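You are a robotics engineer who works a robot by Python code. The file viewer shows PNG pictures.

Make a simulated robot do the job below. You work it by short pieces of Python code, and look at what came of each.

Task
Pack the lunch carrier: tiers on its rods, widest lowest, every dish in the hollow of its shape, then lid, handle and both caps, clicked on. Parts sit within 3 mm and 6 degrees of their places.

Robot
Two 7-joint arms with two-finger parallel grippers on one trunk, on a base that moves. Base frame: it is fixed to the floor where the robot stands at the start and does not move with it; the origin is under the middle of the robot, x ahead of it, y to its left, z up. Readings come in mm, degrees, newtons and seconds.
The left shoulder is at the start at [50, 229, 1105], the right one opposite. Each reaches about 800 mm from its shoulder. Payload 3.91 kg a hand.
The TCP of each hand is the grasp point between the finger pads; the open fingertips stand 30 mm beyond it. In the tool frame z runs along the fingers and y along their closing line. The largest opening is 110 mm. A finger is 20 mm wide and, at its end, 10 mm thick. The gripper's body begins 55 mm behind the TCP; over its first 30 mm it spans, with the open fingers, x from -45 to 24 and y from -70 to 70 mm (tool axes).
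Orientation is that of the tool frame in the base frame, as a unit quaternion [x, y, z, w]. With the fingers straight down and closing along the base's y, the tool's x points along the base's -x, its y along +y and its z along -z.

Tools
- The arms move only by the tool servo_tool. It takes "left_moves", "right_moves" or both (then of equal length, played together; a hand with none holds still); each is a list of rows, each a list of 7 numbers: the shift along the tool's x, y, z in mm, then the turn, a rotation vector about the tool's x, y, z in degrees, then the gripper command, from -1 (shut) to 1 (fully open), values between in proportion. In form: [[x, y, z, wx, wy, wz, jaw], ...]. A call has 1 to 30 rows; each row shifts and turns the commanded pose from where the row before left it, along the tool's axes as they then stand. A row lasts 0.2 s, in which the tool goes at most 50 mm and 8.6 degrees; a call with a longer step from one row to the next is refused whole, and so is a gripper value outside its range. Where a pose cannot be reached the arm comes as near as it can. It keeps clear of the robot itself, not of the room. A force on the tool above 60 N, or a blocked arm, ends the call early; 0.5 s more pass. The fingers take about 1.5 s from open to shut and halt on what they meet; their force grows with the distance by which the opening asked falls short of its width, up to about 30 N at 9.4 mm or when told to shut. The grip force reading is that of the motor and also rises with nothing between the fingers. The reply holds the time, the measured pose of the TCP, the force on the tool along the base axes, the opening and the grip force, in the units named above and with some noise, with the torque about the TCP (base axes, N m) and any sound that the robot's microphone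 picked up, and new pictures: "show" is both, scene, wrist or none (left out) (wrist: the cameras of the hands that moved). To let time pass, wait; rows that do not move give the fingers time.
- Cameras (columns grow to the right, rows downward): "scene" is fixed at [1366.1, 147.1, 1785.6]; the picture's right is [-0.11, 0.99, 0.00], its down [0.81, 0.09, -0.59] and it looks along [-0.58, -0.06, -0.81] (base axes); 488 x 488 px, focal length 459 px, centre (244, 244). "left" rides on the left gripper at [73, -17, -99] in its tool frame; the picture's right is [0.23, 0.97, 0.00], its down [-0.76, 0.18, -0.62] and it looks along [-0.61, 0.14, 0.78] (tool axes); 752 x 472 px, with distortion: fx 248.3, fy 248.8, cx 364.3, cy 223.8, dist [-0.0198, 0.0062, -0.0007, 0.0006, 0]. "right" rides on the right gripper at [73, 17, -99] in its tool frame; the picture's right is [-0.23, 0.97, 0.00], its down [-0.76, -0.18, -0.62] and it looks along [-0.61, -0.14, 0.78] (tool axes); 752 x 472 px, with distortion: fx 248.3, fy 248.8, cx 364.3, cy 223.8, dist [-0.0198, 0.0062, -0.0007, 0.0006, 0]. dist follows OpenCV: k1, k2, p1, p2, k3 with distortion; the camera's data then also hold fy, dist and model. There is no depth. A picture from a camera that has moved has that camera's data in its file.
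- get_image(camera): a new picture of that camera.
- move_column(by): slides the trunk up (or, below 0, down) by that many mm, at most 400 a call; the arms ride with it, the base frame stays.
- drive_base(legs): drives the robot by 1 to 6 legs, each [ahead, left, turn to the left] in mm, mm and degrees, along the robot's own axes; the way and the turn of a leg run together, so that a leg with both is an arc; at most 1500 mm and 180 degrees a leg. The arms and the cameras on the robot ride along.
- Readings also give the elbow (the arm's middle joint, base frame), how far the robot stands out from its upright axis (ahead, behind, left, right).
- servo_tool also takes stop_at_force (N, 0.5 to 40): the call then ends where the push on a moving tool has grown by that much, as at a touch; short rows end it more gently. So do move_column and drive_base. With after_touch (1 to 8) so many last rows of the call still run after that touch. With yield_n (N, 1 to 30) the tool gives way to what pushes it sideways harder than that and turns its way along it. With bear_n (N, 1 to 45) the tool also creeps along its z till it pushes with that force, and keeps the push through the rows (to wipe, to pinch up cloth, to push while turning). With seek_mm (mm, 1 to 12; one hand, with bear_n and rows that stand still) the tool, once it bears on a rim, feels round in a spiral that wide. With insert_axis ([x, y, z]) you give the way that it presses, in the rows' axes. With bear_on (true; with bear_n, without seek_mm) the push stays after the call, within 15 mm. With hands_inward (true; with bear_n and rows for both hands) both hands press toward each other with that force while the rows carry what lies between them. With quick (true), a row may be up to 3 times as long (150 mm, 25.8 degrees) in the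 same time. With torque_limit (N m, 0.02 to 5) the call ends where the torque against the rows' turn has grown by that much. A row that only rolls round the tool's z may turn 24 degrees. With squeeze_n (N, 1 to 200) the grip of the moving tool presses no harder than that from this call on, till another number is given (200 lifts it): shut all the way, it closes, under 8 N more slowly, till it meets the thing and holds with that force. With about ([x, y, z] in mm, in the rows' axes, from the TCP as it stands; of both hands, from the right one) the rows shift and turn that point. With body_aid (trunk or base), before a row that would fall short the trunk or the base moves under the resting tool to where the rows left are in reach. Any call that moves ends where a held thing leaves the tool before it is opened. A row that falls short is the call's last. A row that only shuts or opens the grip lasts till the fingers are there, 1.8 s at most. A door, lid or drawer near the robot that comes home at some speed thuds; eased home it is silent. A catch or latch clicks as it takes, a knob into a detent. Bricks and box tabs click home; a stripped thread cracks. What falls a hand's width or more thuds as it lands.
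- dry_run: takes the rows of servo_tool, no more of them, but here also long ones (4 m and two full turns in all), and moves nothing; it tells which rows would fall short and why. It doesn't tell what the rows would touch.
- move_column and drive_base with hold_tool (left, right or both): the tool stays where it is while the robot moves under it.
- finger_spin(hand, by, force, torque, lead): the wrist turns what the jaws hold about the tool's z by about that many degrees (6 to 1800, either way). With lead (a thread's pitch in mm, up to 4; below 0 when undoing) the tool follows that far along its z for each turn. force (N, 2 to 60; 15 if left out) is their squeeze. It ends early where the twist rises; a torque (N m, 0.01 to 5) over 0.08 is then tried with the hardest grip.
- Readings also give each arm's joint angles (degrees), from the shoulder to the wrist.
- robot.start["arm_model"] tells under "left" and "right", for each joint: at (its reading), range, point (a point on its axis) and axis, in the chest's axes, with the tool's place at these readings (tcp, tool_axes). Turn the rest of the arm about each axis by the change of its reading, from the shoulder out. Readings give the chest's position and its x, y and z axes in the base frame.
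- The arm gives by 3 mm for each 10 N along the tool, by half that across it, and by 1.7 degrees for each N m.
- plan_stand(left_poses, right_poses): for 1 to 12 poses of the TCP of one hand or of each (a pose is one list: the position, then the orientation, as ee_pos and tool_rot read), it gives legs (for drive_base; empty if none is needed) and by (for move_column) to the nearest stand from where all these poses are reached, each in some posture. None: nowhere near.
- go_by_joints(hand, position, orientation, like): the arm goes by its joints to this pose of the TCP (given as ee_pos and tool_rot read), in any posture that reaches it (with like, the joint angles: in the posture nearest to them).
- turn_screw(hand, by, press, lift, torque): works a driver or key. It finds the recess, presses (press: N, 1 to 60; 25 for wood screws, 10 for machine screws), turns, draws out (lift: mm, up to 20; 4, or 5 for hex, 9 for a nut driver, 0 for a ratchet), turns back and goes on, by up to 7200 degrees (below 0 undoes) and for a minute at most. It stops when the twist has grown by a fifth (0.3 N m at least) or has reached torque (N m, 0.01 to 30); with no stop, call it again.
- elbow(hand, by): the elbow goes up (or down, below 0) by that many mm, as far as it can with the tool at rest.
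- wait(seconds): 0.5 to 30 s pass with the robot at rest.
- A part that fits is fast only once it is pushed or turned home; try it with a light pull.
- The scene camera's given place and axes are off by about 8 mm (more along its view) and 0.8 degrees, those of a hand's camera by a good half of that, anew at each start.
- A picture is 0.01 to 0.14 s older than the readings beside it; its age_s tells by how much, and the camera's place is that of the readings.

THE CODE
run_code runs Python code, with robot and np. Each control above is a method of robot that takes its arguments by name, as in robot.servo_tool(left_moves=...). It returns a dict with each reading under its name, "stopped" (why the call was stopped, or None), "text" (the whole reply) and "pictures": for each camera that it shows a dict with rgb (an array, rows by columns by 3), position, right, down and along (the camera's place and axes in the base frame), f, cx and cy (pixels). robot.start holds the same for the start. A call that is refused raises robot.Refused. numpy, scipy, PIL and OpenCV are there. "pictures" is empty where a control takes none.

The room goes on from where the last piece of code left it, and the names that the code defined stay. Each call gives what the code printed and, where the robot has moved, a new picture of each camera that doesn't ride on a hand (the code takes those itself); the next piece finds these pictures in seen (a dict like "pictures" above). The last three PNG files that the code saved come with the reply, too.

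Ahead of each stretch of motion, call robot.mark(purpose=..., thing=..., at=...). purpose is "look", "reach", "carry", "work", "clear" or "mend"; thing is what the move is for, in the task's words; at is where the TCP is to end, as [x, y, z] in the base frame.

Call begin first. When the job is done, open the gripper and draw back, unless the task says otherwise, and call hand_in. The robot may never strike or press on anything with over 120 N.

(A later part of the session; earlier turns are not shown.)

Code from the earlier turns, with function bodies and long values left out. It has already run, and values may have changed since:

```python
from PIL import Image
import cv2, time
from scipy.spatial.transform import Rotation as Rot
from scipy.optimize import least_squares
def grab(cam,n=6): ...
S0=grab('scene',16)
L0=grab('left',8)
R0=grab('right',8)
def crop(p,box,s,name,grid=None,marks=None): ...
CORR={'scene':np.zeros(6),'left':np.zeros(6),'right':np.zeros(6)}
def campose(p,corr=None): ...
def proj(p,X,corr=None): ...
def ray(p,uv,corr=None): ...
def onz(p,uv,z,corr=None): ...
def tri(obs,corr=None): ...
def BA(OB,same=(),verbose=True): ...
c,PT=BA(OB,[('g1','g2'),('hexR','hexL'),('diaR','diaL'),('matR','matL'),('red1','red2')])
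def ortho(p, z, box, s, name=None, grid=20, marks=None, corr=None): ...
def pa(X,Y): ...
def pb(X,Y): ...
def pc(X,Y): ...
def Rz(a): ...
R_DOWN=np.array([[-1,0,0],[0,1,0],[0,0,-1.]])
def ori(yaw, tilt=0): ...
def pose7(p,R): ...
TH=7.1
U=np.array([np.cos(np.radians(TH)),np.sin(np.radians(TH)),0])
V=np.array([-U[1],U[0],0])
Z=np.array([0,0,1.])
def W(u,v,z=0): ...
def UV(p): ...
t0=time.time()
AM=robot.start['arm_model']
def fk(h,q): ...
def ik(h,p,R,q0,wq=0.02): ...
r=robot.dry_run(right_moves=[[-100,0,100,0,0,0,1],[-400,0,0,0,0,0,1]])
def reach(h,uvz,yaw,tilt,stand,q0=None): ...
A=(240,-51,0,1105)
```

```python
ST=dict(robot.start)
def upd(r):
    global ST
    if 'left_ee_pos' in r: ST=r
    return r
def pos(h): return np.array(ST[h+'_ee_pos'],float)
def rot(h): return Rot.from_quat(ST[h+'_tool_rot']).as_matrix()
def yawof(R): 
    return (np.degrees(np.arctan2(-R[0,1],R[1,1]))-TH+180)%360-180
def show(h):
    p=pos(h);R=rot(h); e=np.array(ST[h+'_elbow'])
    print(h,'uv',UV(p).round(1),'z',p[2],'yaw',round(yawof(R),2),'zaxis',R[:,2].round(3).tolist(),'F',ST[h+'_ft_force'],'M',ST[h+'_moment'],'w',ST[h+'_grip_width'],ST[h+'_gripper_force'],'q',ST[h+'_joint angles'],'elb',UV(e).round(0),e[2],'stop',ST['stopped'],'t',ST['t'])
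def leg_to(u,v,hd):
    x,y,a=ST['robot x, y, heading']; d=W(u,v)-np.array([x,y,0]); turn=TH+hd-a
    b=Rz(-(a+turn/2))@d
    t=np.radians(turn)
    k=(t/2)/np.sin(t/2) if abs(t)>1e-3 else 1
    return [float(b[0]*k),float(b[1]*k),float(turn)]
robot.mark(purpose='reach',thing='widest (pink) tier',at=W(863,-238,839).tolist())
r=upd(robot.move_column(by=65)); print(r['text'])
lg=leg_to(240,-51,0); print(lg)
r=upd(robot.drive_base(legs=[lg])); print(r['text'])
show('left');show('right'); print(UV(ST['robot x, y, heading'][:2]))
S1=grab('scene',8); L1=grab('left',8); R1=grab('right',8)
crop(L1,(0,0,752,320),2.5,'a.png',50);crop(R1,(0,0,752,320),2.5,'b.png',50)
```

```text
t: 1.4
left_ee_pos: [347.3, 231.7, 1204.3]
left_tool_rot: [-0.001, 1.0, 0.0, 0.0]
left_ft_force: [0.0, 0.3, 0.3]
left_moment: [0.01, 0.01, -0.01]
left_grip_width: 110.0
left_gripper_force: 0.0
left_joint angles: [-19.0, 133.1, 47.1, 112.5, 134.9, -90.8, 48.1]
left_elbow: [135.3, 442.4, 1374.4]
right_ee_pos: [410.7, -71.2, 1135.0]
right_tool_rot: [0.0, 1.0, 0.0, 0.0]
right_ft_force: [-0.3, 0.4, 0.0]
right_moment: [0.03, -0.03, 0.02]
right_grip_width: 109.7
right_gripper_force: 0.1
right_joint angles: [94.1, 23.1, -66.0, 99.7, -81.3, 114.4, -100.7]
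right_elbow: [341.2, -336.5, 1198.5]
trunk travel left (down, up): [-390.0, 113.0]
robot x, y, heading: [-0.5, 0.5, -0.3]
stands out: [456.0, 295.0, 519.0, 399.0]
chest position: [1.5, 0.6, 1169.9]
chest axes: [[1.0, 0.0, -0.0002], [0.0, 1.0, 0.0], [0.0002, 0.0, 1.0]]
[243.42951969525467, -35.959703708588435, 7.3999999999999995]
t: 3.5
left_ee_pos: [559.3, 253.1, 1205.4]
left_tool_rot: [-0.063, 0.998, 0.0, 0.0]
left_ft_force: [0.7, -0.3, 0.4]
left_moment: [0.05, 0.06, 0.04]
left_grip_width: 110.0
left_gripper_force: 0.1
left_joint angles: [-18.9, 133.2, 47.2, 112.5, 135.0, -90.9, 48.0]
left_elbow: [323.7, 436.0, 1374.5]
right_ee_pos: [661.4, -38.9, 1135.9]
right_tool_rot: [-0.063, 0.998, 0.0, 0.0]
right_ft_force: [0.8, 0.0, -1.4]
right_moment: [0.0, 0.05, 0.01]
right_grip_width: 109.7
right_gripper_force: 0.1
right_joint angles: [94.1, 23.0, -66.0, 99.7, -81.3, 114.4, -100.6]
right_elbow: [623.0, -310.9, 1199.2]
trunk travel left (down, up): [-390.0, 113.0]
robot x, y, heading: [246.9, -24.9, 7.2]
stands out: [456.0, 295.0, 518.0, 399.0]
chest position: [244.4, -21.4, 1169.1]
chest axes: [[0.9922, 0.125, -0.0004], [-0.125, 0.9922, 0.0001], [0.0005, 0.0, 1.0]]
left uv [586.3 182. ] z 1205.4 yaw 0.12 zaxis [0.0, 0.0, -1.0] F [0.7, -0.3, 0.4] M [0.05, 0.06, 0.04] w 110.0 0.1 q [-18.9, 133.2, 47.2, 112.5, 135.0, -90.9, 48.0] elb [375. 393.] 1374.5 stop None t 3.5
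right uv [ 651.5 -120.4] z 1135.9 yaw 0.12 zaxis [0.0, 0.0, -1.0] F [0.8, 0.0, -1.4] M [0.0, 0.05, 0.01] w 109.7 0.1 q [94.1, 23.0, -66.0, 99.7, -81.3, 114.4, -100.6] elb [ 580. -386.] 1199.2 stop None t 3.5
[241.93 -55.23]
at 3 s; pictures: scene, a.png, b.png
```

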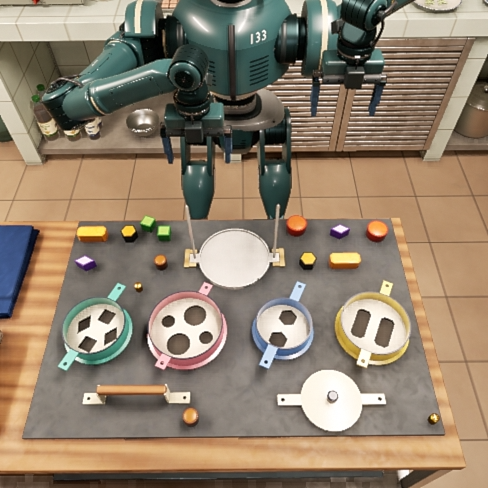

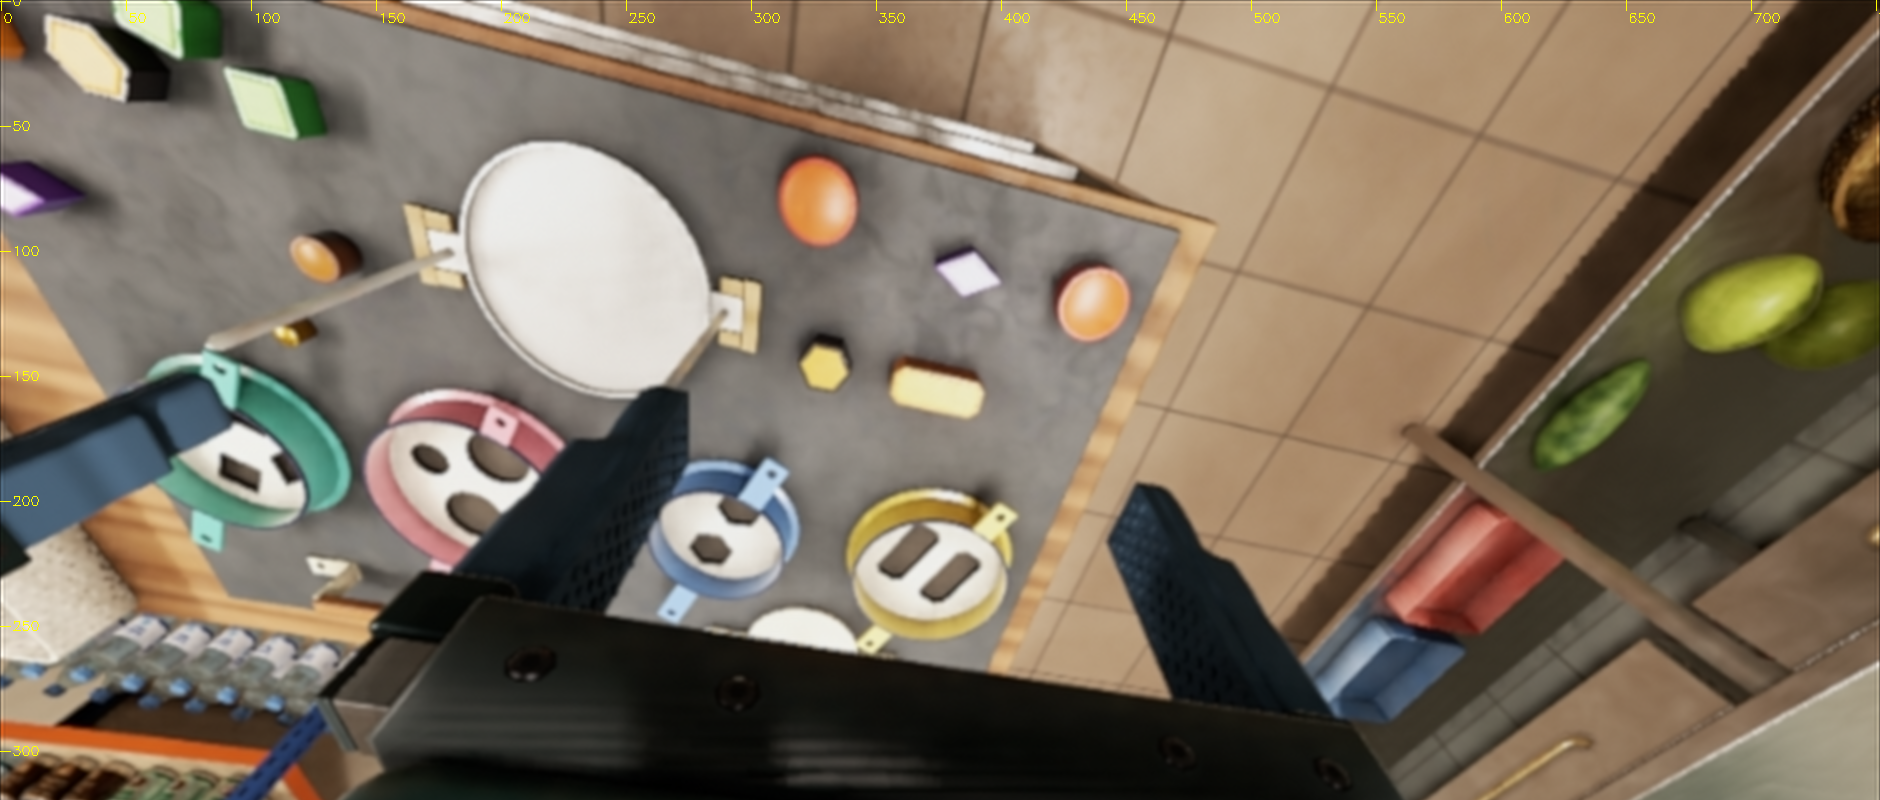

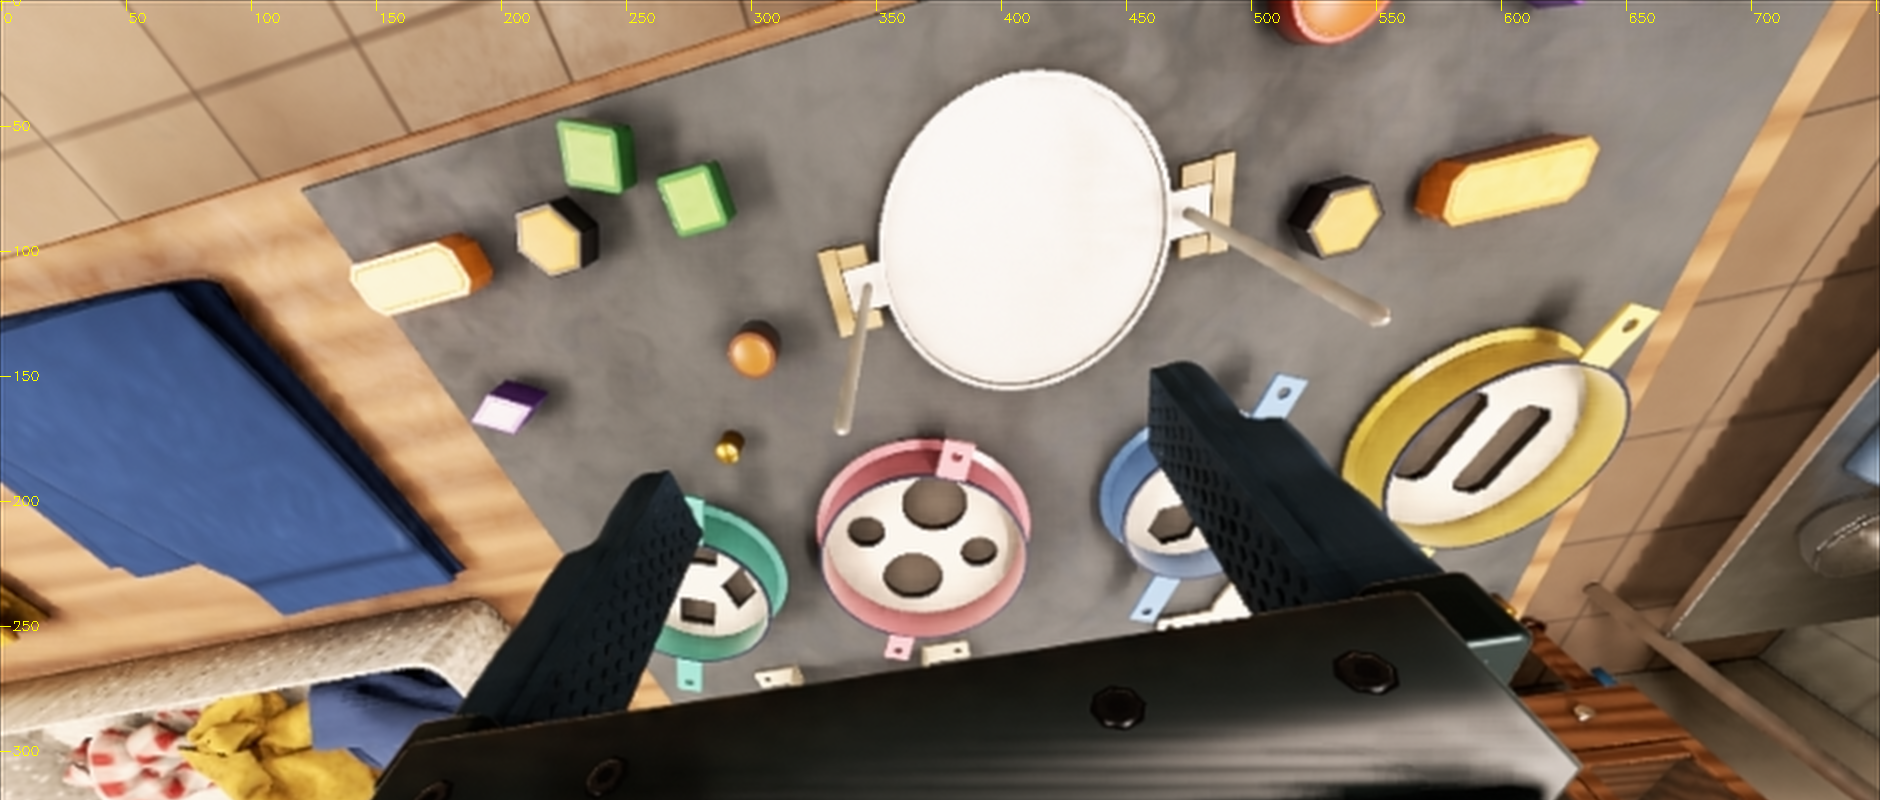

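```python
crop(R1,(130,30,360,200),7,'a.png',10);crop(R1,(455,40,675,190),7,'b.png',10);crop(R1,(250,165,480,285),7,'c.png',10)
```

```text
at 3 s; pictures: a.png, b.png, c.png
```

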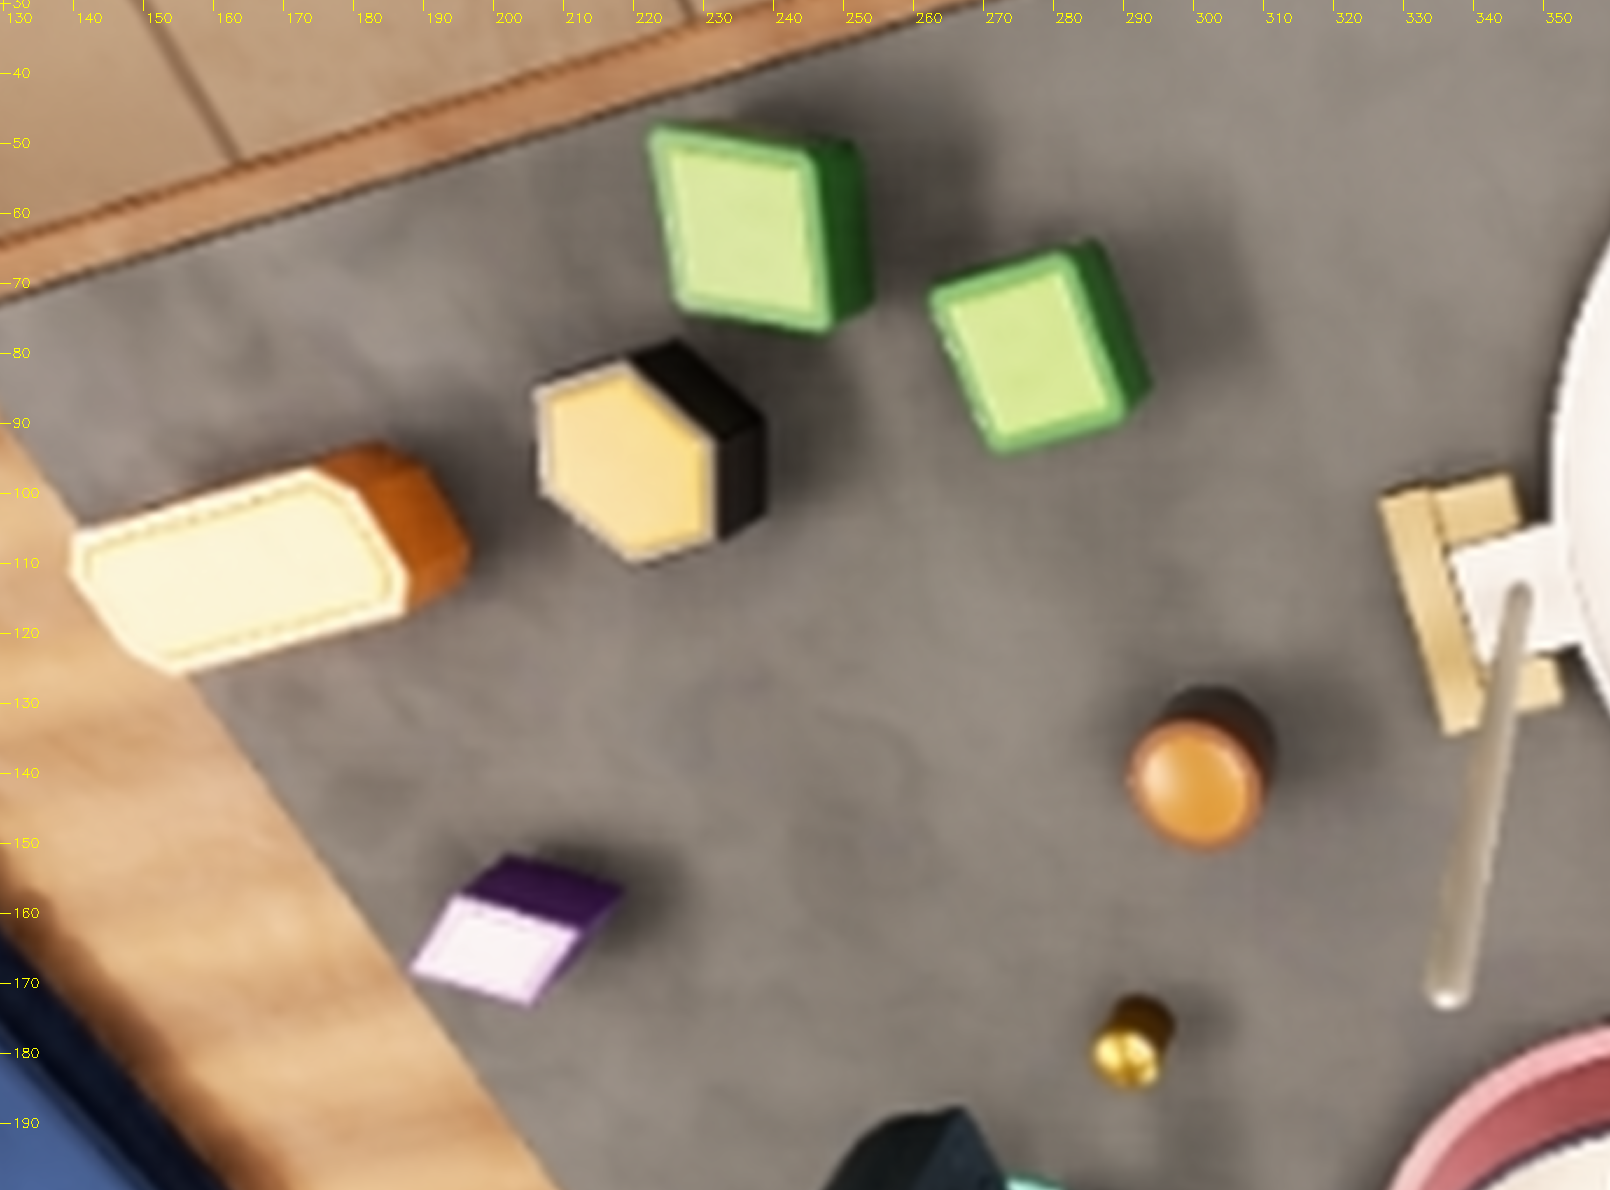

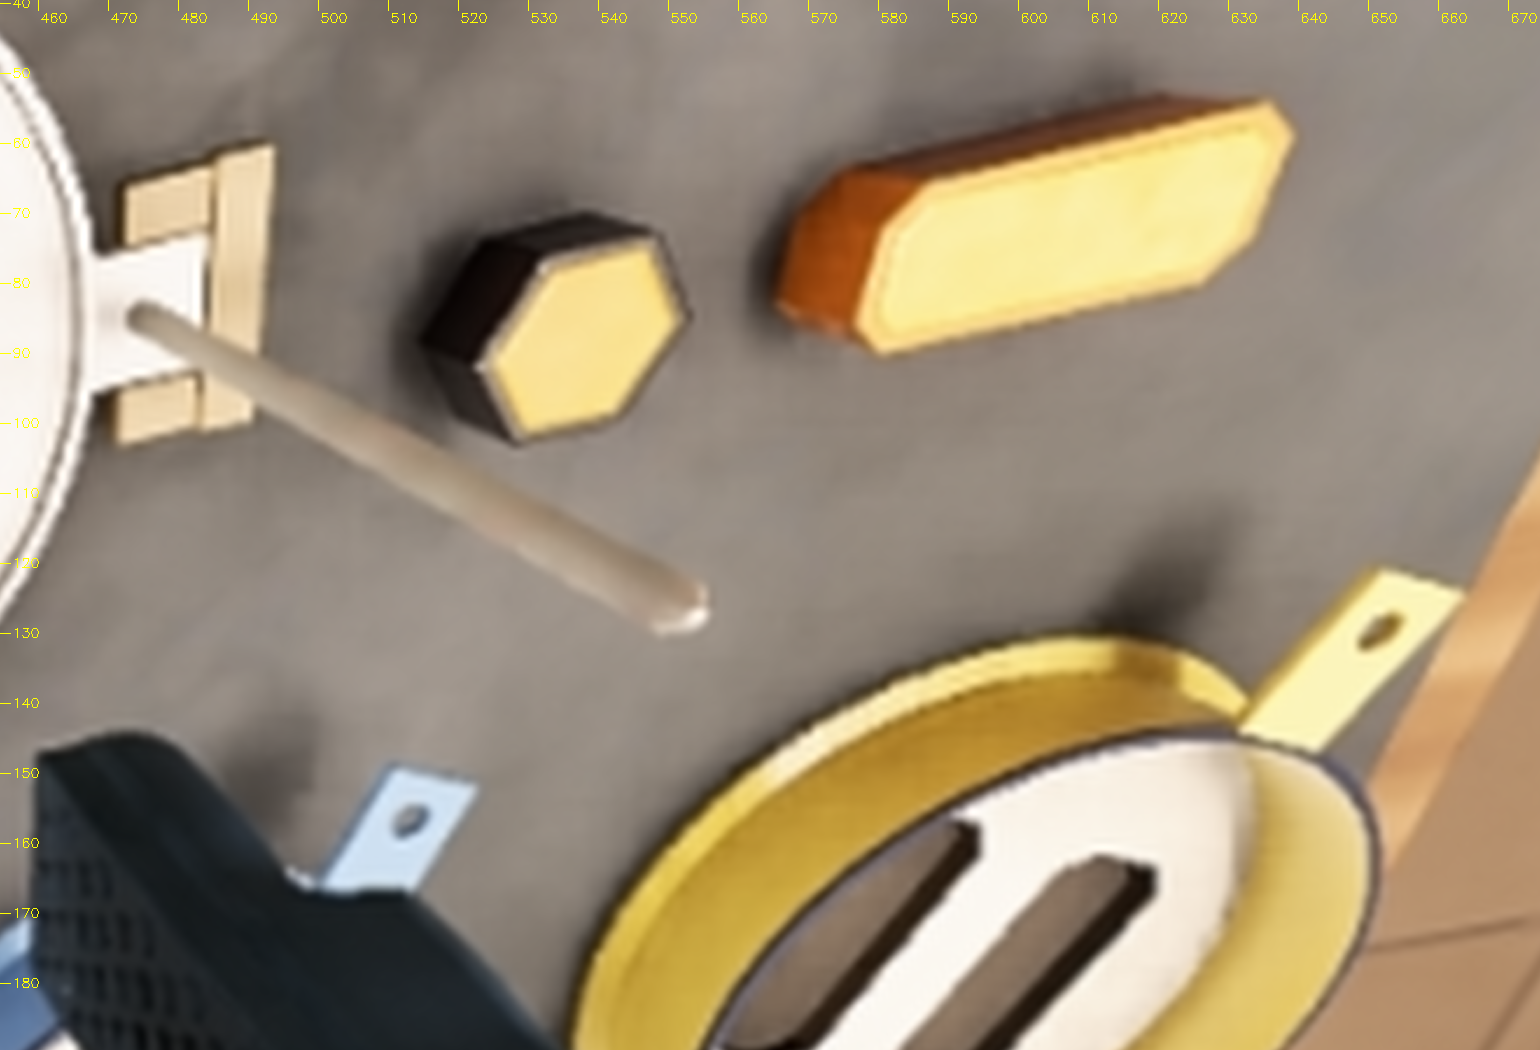

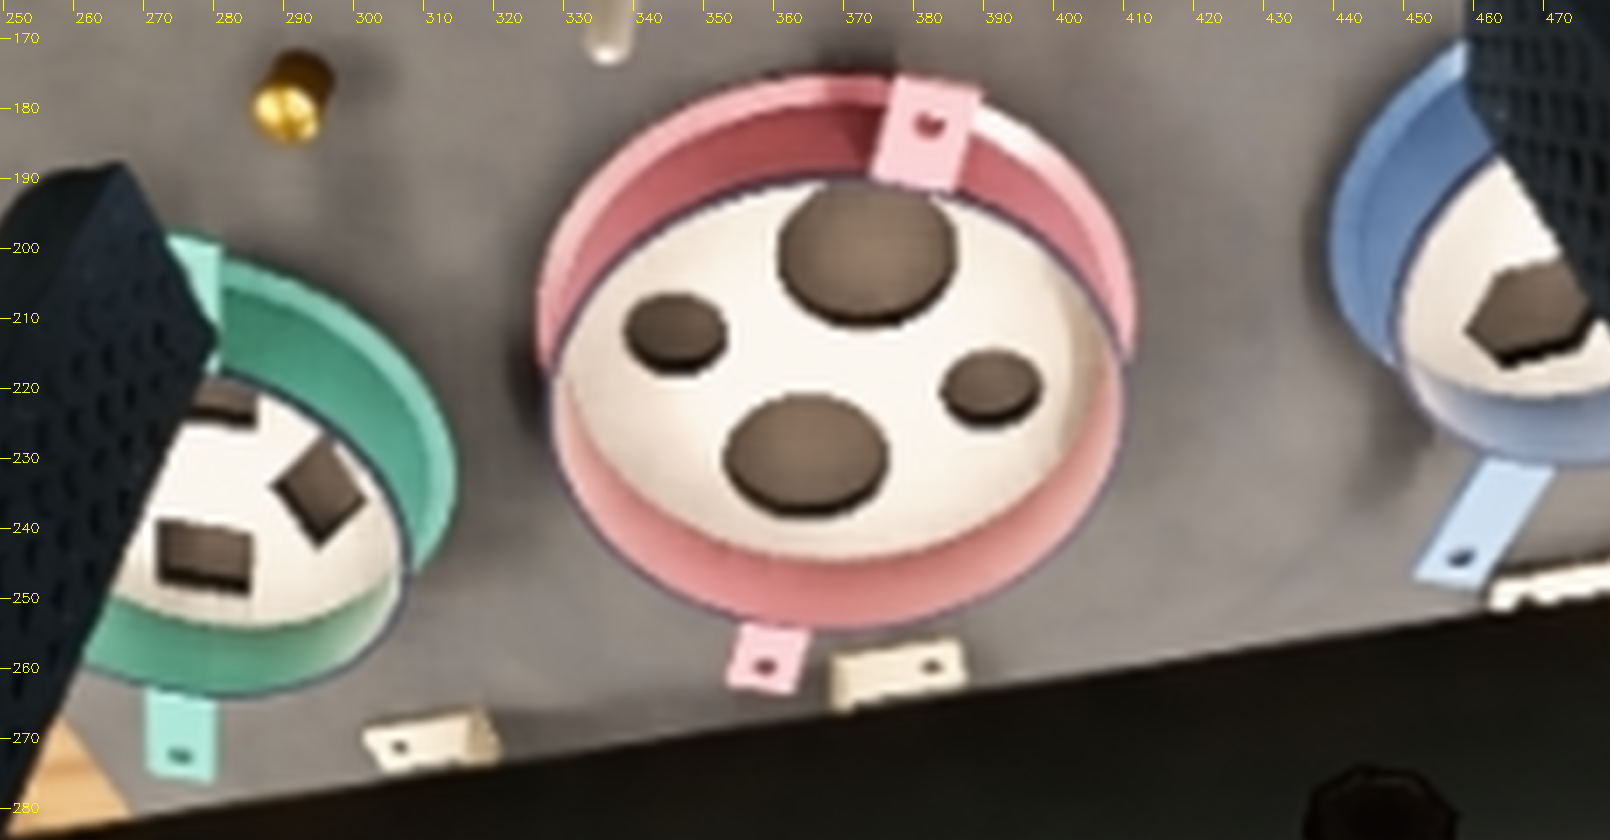

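```python
from scipy.ndimage import map_coordinates, gaussian_filter1d
from scipy.sparse import lil_matrix
def poly_samples(Vs,n,m=0.15):
    Vs=np.asarray(Vs,float); out=[];tan=[]
    for i in range(len(Vs)):
        a,b=Vs[i],Vs[(i+1)%len(Vs)]; k=n[i] if hasattr(n,'__len__') else n
        if k==0: continue
        t=np.linspace(m,1-m,k)[:,None]; out.append(a+(b-a)*t); tan.append(np.repeat([(b-a)/np.linalg.norm(b-a)],k,0))
    return np.concatenate(out),np.concatenate(tan)
def verts(kind,s):
    if kind=='sq': return np.array([[1,1],[-1,1],[-1,-1],[1,-1]])*s[0]/2
    if kind=='hex': a=np.radians(np.arange(6)*60); return np.c_[np.cos(a),np.sin(a)]*s[0]/2/np.cos(np.pi/6)
    if kind=='dia': return np.array([[s[0]/2,0],[0,s[1]/2],[-s[0]/2,0],[0,-s[1]/2]])
    if kind=='bar': l,w,c=s[0]/2,s[1]/2,s[2]; return np.array([[l,w-c],[l-c,w],[c-l,w],[-l,w-c],[-l,c-w],[c-l,-w],[l-c,-w],[l,c-w]])
    if kind=='circ': a=np.radians(np.arange(48)*7.5); return np.c_[np.cos(a),np.sin(a)]*s[0]/2
def shape(kind,s,n=None):
    if kind=='circ':
        n=n or 32; a=np.arange(n)*2*np.pi/n; return np.c_[np.cos(a),np.sin(a)]*s[0]/2,np.c_[-np.sin(a),np.cos(a)]
    return poly_samples(verts(kind,s),{'sq':7,'hex':5,'dia':7,'bar':[2,12,2,4,2,12,2,4]}[kind],0.2)
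def place(pt,u,v,z,yaw):
    # local 2D samples -> base frame; u,v,yaw in the table frame
    p,t=pt; a=np.radians(yaw+TH); R=np.array([[np.cos(a),np.sin(a),0],[-np.sin(a),np.cos(a),0]])
    return p@R+W(u,v,z),t@R
def rot2(a): a=np.radians(a); return np.array([[np.cos(a),-np.sin(a)],[np.sin(a),np.cos(a)]])
P={}
KIND={'red':('circ',[50]),'brown':('circ',[28]),'cube':('sq',[28]),'hex':('hex',[32]),'dia':('dia',[48,28]),'bar':('bar',[70,28,6])}
for k,(kd,s) in KIND.items():
    for i,x in enumerate(s): P[f'{k}.s{i}']=x; P[f'{k}.h{i}']=x+(2 if i<2 else 0)
    P[k+'.H']=30.
P.update({'zmat':784.,'zins':17.,'ztop':50.,'lugw':24.,'luge':116.,'hole':8.,'hs':104.,'rodd':6.})
def siz(P,k,c): return [P[f'{k}.{c}{i}'] for i in range(len(KIND[k][1]))]
DISH={'red1':('red',PT['red1'],0),'red2':('red',PT['red2'],0),'brownN':('brown',(733.6,-151.4),0),'brownF':('brown',(1107,-3.1),0),
'g1':('cube',PT['g1'],-22),'g2':('cube',PT['g2'],0),'hexR':('hex',PT['hexR'],90),'hexL':('hex',PT['hexL'],90),'diaR':('dia',PT['diaR'],90),'diaL':('dia',PT['diaL'],90),'barL':('bar',PT['barL'],90),'barR':('bar',onz(S0,pa(332,288),814),90)}
for n,(k,p,y) in DISH.items():
    P[n+'.u'],P[n+'.v']=UV(np.array(p)); P[n+'.yaw']=y
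TIER={'pink':((911.6,-49.5),[('red',39,0,0),('red',-39,0,0),('brown',0,50,0),('brown',0,-50,0)],84),
'yellow':((857.6,381.9),[('bar',0,28,0),('bar',0,-28,0)],78),
'green':((937.3,-257.2),[('cube',38,0,0),('cube',-38,0,0),('dia',0,37,0),('dia',0,-37,0)],70),
'blue':((883.6,173.7),[('hex',30,0,0),('hex',-30,0,0)],64)}
for n,(p,hs,r) in TIER.items():
    P[n+'.u'],P[n+'.v']=UV(np.array(p)); P[n+'.yaw']=-25.; P[n+'.R']=r
    for i,(k,a,b,y) in enumerate(hs): P[f'{n}.a{i}']=a;P[f'{n}.b{i}']=b;P[f'{n}.y{i}']=y
def lum(c): return c@np.array([.3,.5,.2])
def hollow_local(P,n,i):
    k=TIER[n][1][i][0]; p,t=shape(KIND[k][0],siz(P,k,'h')); R=rot2(P[f'{n}.y{i}'])
    return p@R.T+[P[f'{n}.a{i}'],P[f'{n}.b{i}']],t@R.T
def lug_local(P,n,sg):
    r=P[n+'.R']+2; p,t=poly_samples([[r,-P['lugw']/2],[P['luge'],-P['lugw']/2],[P['luge'],P['lugw']/2],[r,P['lugw']/2]],[7,7,7,0]); return p*sg,t*sg
def hole_local(P,sg):
    p,t=shape('circ',[P['hole']],12); return p+[sg*P['hs'],0],t
CUR={}
ok_hollow=lambda ci,co:(lum(co)>150)&(lum(ci)<140)&(lum(co)-lum(ci)>60)&(co[:,2]>0.7*co[:,0])
ok_lug=lambda ci,co:(lum(ci)>165)&(lum(ci)-lum(co)>35)&(lum(co)>60)
ok_hole=lambda ci,co:(lum(co)>165)&(lum(co)-lum(ci)>35)
def add_tier(n,inst,zkey):
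    for i in range(len(TIER[n][1])):
        CUR[f'{inst}.h{i}']=(lambda P,n=n,i=i:place(hollow_local(P,n,i),P[inst+'.u'],P[inst+'.v'],P[zkey]+P['zins'],P[inst+'.yaw']),ok_hollow)
    for sg in (1,-1):
        CUR[f'{inst}.lug{sg}']=(lambda P,n=n,sg=sg:place(lug_local(P,n,sg),P[inst+'.u'],P[inst+'.v'],P[zkey]+P['ztop'],P[inst+'.yaw']),ok_lug)
for n in TIER: add_tier(n,n,'zmat')
def outline(key,P=P): 
    X=CUR[key][0](P)[0]; return np.r_[X,X[:1]]
mk=[proj(S0,outline(k)) for k in CUR]
for n,(k,p,y) in DISH.items():
    vv=verts(KIND[k][0],siz(P,k,'s')); X=place((vv,vv),P[n+'.u'],P[n+'.v'],814,P[n+'.yaw'])[0]; mk.append(proj(S0,np.r_[X,X[:1]]))
crop(S0,(50,195,430,385),5,'a.png',10,mk)
```

```text
at 3 s; pictures: a.png
```

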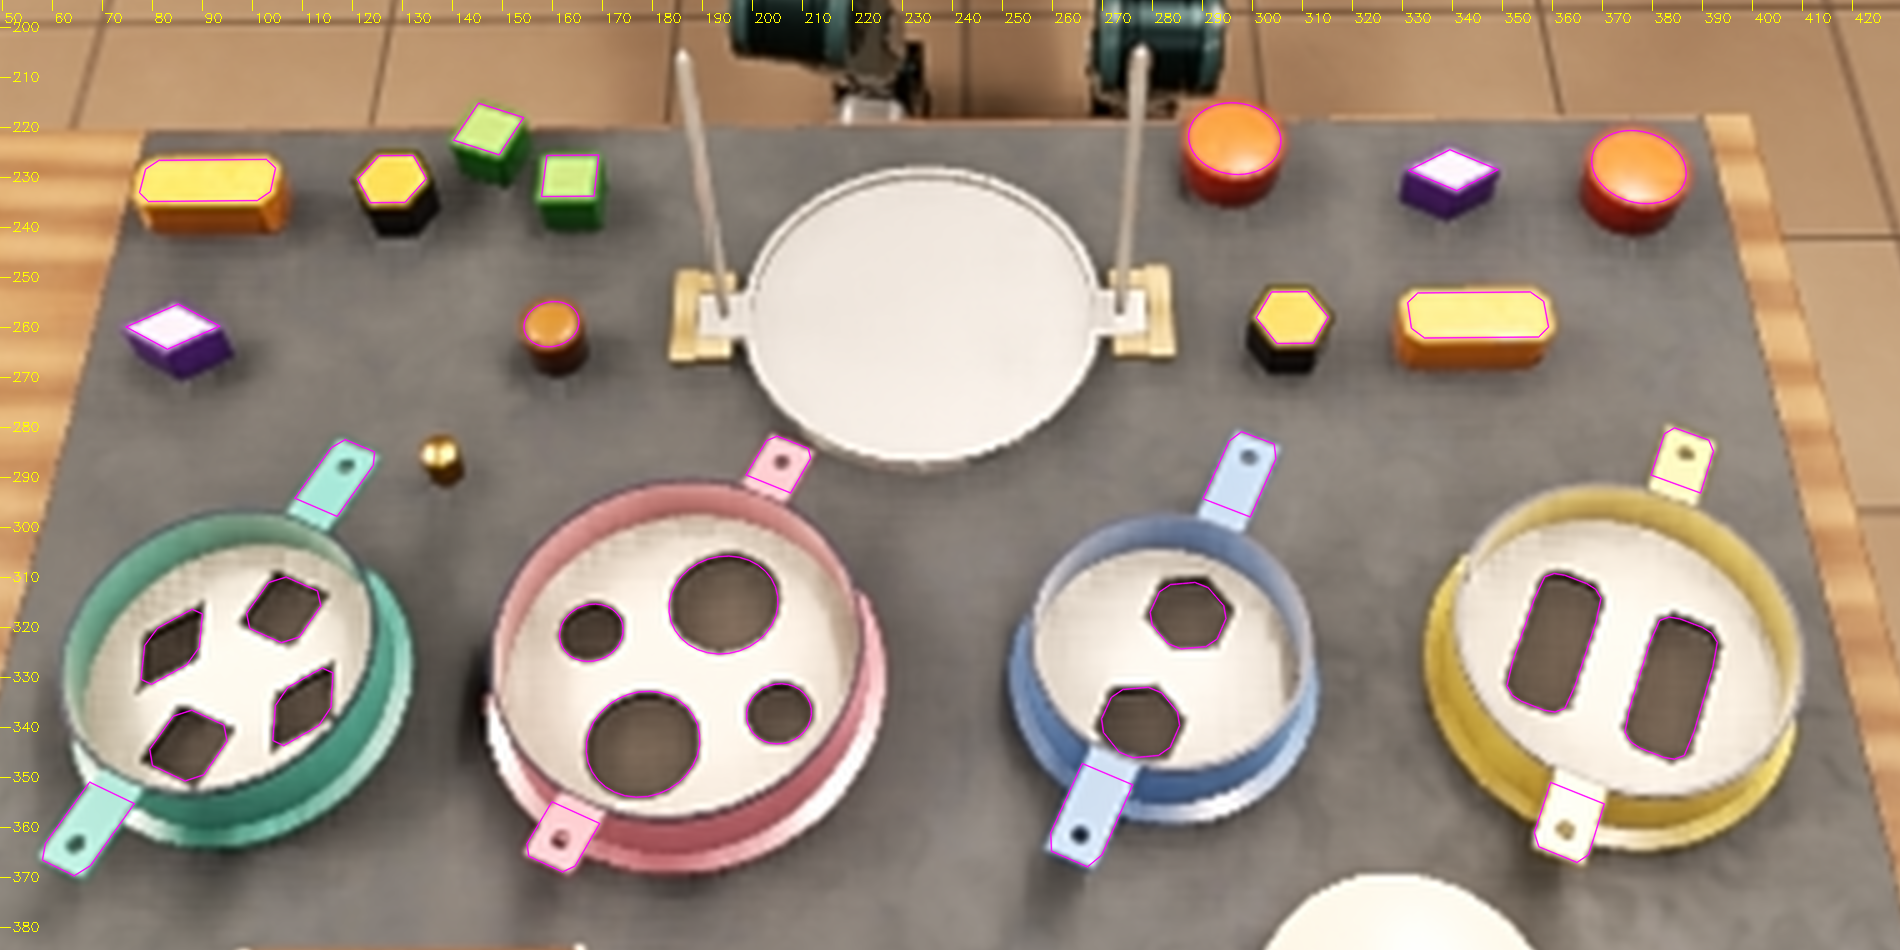

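```python
def sat(c): return (c.max(1)-c.min(1))/(c.max(1)+1)
def matlike(c): return (sat(c)<0.26)&(lum(c)>55)&(lum(c)<185)
ok_sil=lambda ci,co: matlike(co)&((sat(ci)>0.3)|(lum(ci)<55)|(lum(ci)>195))
ok_inset=lambda ci,co:(lum(ci)>150)&(lum(ci)-lum(co)>15)
ok_topside=lambda ci,co:(lum(ci)-lum(co)>25)&(lum(co)<130)
for k in KIND: P[k+'.in']=0.84
P['inz']=0.5
def dish_curves(n,k,zkey='zmat'):
    kd=KIND[k][0]
    def ins(P):
        s=np.array(siz(P,k,'s'))*P[k+'.in']
        return place(shape(kd,s),P[n+'.u'],P[n+'.v'],P[zkey]+P[k+'.H']+P['inz'],P[n+'.yaw'])
    if k!='bar': CUR[n+'.in']=(ins,ok_inset)
    top=lambda P:place(shape(kd,siz(P,k,'s')),P[n+'.u'],P[n+'.v'],P[zkey]+P[k+'.H'],P[n+'.yaw'])
    if k!='hex': CUR[n+'.tb']=(top,ok_sil,-1)
    if k=='bar': CUR[n+'.tf']=(top,ok_topside,1)
    CUR[n+'.bot']=(lambda P:place(shape(kd,siz(P,k,'s')),P[n+'.u'],P[n+'.v'],P[zkey],P[n+'.yaw']),ok_sil,1)
for n,(k,p,y) in DISH.items(): dish_curves(n,k)
for cam in CORR:
    for i in range(6): P[f'{cam}.c{i}']=CORR[cam][i]
    P[cam+'.bias']=0.
def corr_of(P): return {cam:np.array([P[f'{cam}.c{i}'] for i in range(6)]) for cam in ['scene','left','right']}
def samp(img,pts): return np.stack([map_coordinates(img[...,c],[pts[...,1],pts[...,0]],order=1,mode='nearest') for c in range(3)],-1)
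def measure(p,key,w=2.0,P=P,thr=8,side=1.8):
    c=CUR[key]; X,T=c[0](P); corr=corr_of(P); t,R=campose(p,corr)
    Y=(X-t)@R; good=(Y[:,2]>20)&(np.hypot(Y[:,0],Y[:,1])<1.9*Y[:,2])
    if not good.any(): return None
    N=np.c_[T[:,1],-T[:,0],0*T[:,0]] if not (len(c)>3) else c[3](P,t)
    if len(c)>2 and c[2]:
        d=t-X; cs=(N*d).sum(1)/np.linalg.norm(d,axis=1); good&=(cs*c[2]>(0.12 if c[2]>0 else 0.0))
    a=proj(p,X,corr); tt=proj(p,X+T*.1,corr)-a; nn=proj(p,X+N*.1,corr)-a
    n=np.c_[tt[:,1],-tt[:,0]]; n/=np.linalg.norm(n,axis=1,keepdims=True)+1e-12; n*=np.sign((n*nn).sum(1))[:,None]
    H,Wd=p['rgb'].shape[:2]; good&=(a[:,0]>3)&(a[:,0]<Wd-4)&(a[:,1]>3)&(a[:,1]<H-4)
    idx=np.where(good)[0]
    if len(idx)<3: return None
    a=a[idx];n=n[idx]; st=0.2; ss=np.arange(-w-3,w+3.01,st); tg=np.c_[-n[:,1],n[:,0]]
    prof=np.mean([samp(p['rgb'],a[:,None]+n[:,None]*ss[None,:,None]+o*tg[:,None]) for o in(-.6,0,.6)],0)
    g=np.linalg.norm(gaussian_filter1d(prof,0.45/st,axis=1,order=1)/st,axis=2)/np.sqrt(3)
    pk=(g[:,1:-1]>g[:,:-2])&(g[:,1:-1]>=g[:,2:])&(g[:,1:-1]>thr)&(np.abs(ss[1:-1])<=w)
    I,J=np.where(pk); J=J+1
    if len(I)==0: return None
    k=int(round(side/st)); ci=prof[I,np.clip(J-k,0,len(ss)-1)]; co=prof[I,np.clip(J+k,0,len(ss)-1)]
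    ok=c[1](ci,co); I,J,ci,co=I[ok],J[ok],ci[ok],co[ok]
    sc=np.sqrt(g[I,J])*np.exp(-0.5*(ss[J]/w)**2); best={}
    for m,(i,s) in enumerate(zip(I,sc)):
        if i not in best or s>sc[best[i]]: best[i]=m
    if len(best)<3: return None
    m=np.array(list(best.values())); I,J,ci,co=I[m],J[m],ci[m],co[m]
    d=ss[J]+st*0.5*(g[I,J-1]-g[I,J+1])/(g[I,J-1]-2*g[I,J]+g[I,J+1])
    return dict(p=p,key=key,idx=idx[I],e=a[I]+n[I]*d[:,None],n=n[I],pol=np.clip((lum(ci)-lum(co))/120,-1,1))
class Track(dict):
    def __getitem__(s,k): s.used.add(k); return dict.__getitem__(s,k)
def resid(o,P):
    if 'fn' in o: return o['fn'](P)
    p=o['p'];cam=p['cam']; corr={cam:np.array([P[f'{cam}.c{i}'] for i in range(6)])}
    if 'vid' in p and p['vid']+'.d0' in P:
        corr[cam]=corr[cam]+np.array([P[f"{p['vid']}.d{i}"] for i in range(6)])
    X=CUR[o['key']][0](P)[0][o['idx']]
    return (((proj(p,X,corr)-o['e'])*o['n']).sum(1)+P[cam+'.bias']*o['pol'])/o.get('sig',0.35)
PRI={}
for cam,sg in [('scene',[5,5,8,.5,.5,.5]),('left',[2.5,2.5,4,.3,.3,.3]),('right',[2.5,2.5,4,.3,.3,.3])]:
    for i in range(6): PRI[f'{cam}.c{i}']=(0,sg[i]*0.5)
def solve(OBS,free=None,P=P,its=4,cov=False):
    deps=[]
    for o in OBS:
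        T=Track(P);T.used=set(); resid(o,T); deps.append([k for k in T.used if free is None or free(k)])
    names=sorted(set(sum(deps,[]))); ix={k:i for i,k in enumerate(names)}
    for it in range(its):
        Hh=np.eye(len(names))*1e-2; b=np.zeros(len(names)); rs=[]
        for o,dp in zip(OBS,deps):
            r=resid(o,P); rs.append(r)
            if not dp: continue
            J=np.zeros((len(r),len(dp)))
            for j,k in enumerate(dp):
                x=P[k];P[k]=x+1e-3; J[:,j]=(resid(o,P)-r)/1e-3; P[k]=x
            w=1/(1+r*r/1.5) if 'fn' not in o else np.ones(len(r)); ii=[ix[k] for k in dp]
            Hh[np.ix_(ii,ii)]+=J.T@(J*w[:,None]); b[ii]+=J.T@(w*r)
        for k,(m,s) in PRI.items():
            if k in ix: Hh[ix[k],ix[k]]+=1/s**2; b[ix[k]]+=(P[k]-m)/s**2
        dx=-np.linalg.solve(Hh,b)
        for k,d in zip(names,dx): P[k]=float(P[k]+d)
    CORR.update(corr_of(P)); r=np.concatenate(rs)
    global SD; SD=dict(zip(names,np.sqrt(np.diag(np.linalg.inv(Hh)))))
    return len(r),float(np.median(np.abs(r))*0.35*1.48)
def reg(p,vid):
    p['vid']=vid
    if p['cam']!='scene':
        for i in range(6): P[f'{vid}.d{i}']=0.; PRI[f'{vid}.d{i}']=(0,0.12 if i<3 else 0.02)
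    return p
for nme in ['S0','L0','R0','L1','R1']: reg(globals()[nme],nme)
VIEWS=[S0,L0,R0,L1,R1]
for k in KIND:
    PRI[k+'.in']=(0.84,0.05)
for n,(p,hs,r) in TIER.items():
    for i,(k,a,b,y) in enumerate(hs): PRI[f'{n}.y{i}']=(0,2)
fixed=lambda k: not(k.endswith('.R') or k in('hs',))
t0=time.time()
for w in [3,2,1.5,1.2]:
    OBS=[o for p in VIEWS for k in list(CUR) for o in [measure(p,k,w)] if o]
    print(w,solve(OBS,fixed,its=3),time.time()-t0)
def pp(*pre): print({k:round(v,2) for k,v in P.items() if any(k.startswith(x) for x in pre)})
pp('scene','left','right','z','lug','inz'); pp(*[k+'.' for k in KIND]); pp(*[k+'.' for k in DISH]); pp(*[k+'.' for k in TIER])
def dots(OBS,p): return [e for o in OBS if o['p'] is p for e in o['e']]
def overlay(p,box,s,name,keys=None,OBS=None):
    mk=[]
    for k in (keys or CUR):
        X=outline(k); t,R=campose(p); Y=(X-t)@R
        if (Y[:,2]>10).all() and (np.hypot(Y[:,0],Y[:,1])<2.2*Y[:,2]).all(): mk.append(proj(p,X))
    b=crop(p,box,s,None,10 if s>=4 else 50,mk)
    if OBS:
        for e in dots(OBS,p): cv2.circle(b,tuple(int(round(v)) for v in (e+.5-box[:2])*s-.5),1,(0,255,255),-1)
    Image.fromarray(b).save(name)
overlay(R1,(130,30,430,280),6,'a.png',None,OBS); overlay(L1,(230,50,470,270),6,'b.png',None,OBS)
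```

```text
3 (3438, 0.2201523229594421) 9.073742151260376
2 (3466, 0.2031151518046516) 17.490469455718994
1.5 (3423, 0.19416355223369075) 26.787692308425903
1.2 (3354, 0.18505852017208152) 34.92229175567627
{'zmat': 785.5, 'zins': 17.06, 'ztop': 48.89, 'lugw': 21.6, 'luge': 115.2, 'inz': 1.41, 'scene.c0': -0.24, 'scene.c1': 2.61, 'scene.c2': -5.46, 'scene.c3': 0.4, 'scene.c4': -0.69, 'scene.c5': -0.29, 'scene.bias': 0.37, 'left.c0': 1.25, 'left.c1': -1.65, 'left.c2': -5.84, 'left.c3': 0.3, 'left.c4': -0.2, 'left.c5': 0.46, 'left.bias': 0.55, 'right.c0': -0.02, 'right.c1': 0.47, 'right.c2': 3.57, 'right.c3': -0.37, 'right.c4': 0.48, 'right.c5': -0.3, 'right.bias': 0.36}
{'red.s0': 52.82, 'red.h0': 55.35, 'red.H': 27.54, 'brown.s0': 30.7, 'brown.h0': 33.3, 'brown.H': 27.13, 'cube.s0': 31.65, 'cube.h0': 33.62, 'cube.H': 26.93, 'hex.s0': 36.94, 'hex.h0': 40.07, 'hex.H': 27.04, 'dia.s0': 50.34, 'dia.h0': 55.2, 'dia.s1': 30.29, 'dia.h1': 33.81, 'dia.H': 26.88, 'bar.s0': 75.64, 'bar.h0': 77.93, 'bar.s1': 31.25, 'bar.h1': 33.95, 'bar.s2': 7.05, 'bar.h2': 7.78, 'bar.H': 29.15, 'red.in': 0.95, 'brown.in': 0.87, 'cube.in': 0.9, 'hex.in': 0.86, 'dia.in': 0.89, 'bar.in': 0.84}
{'red1.u': 592.6, 'red1.v': 118.95, 'red1.yaw': -3.76, 'red2.u': 614.48, 'red2.v': 335.26, 'red2.yaw': -17.16, 'brownN.u': 710.46, 'brownN.v': -241.48, 'brownN.yaw': -13.21, 'brownF.u': 1102.08, 'brownF.v': -139.35, 'brownF.yaw': -0.01, 'g1.u': 580.82, 'g1.v': -289.35, 'g1.yaw': -21.78, 'g2.u': 614.73, 'g2.v': -241.55, 'g2.yaw': -0.18, 'hexR.u': 614.85, 'hexR.v': -337.15, 'hexR.yaw': 90.52, 'hexL.u': 710.01, 'hexL.v': 139.5, 'hexL.yaw': 90.12, 'diaR.u': 710.41, 'diaR.v': -436.58, 'diaR.yaw': 92.83, 'diaL.u': 614.38, 'diaL.v': 234.83, 'diaL.yaw': 89.5, 'barL.u': 709.87, 'barL.v': 234.34, 'barL.yaw': 90.29, 'barR.u':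 615.25, 'barR.v': -436.5, 'barR.yaw': 90.67}
{'pink.u': 900.78, 'pink.v': -160.84, 'pink.yaw': -24.97, 'pink.R': 84, 'pink.a0': 40.22, 'pink.b0': 0.02, 'pink.y0': -0.0, 'pink.a1': -40.1, 'pink.b1': 0.06, 'pink.y1': -0.0, 'pink.a2': 0.07, 'pink.b2': 50.2, 'pink.y2': 0.0, 'pink.a3': -0.01, 'pink.b3': -50.05, 'pink.y3': 0.01, 'yellow.u': 900.58, 'yellow.v': 274.74, 'yellow.yaw': -24.92, 'yellow.R': 78, 'yellow.a0': -0.1, 'yellow.b0': 28.35, 'yellow.y0': 0.03, 'yellow.a1': -0.05, 'yellow.b1': -27.97, 'yellow.y1': 0.02, 'green.u': 901.12, 'green.v': -371.29, 'green.yaw': -24.92, 'green.R': 70, 'green.a0': 37.98, 'green.b0': 0.08, 'green.y0': 0.24, 'green.a1': -38.2, 'green.b1': 0.09, 'green.y1': 0.31, 'green.a2': -0.1, 'green.b2': 37.21, 'green.y2': -0.15, 'green.a3': 0.18, 'green.b3': -37.3, 'green.y3': -0.58, 'blue.u': 900.9, 'blue.v': 64.44, 'blue.yaw': -24.88, 'blue.R': 64, 'blue.a0': 30.92, 'blue.b0': -0.09, 'blue.y0': -0.33, 'blue.a1': -31.47, 'blue.b1': 0.14, 'blue.y1': -0.6}
at 3 s; pictures: a.png, b.png
```

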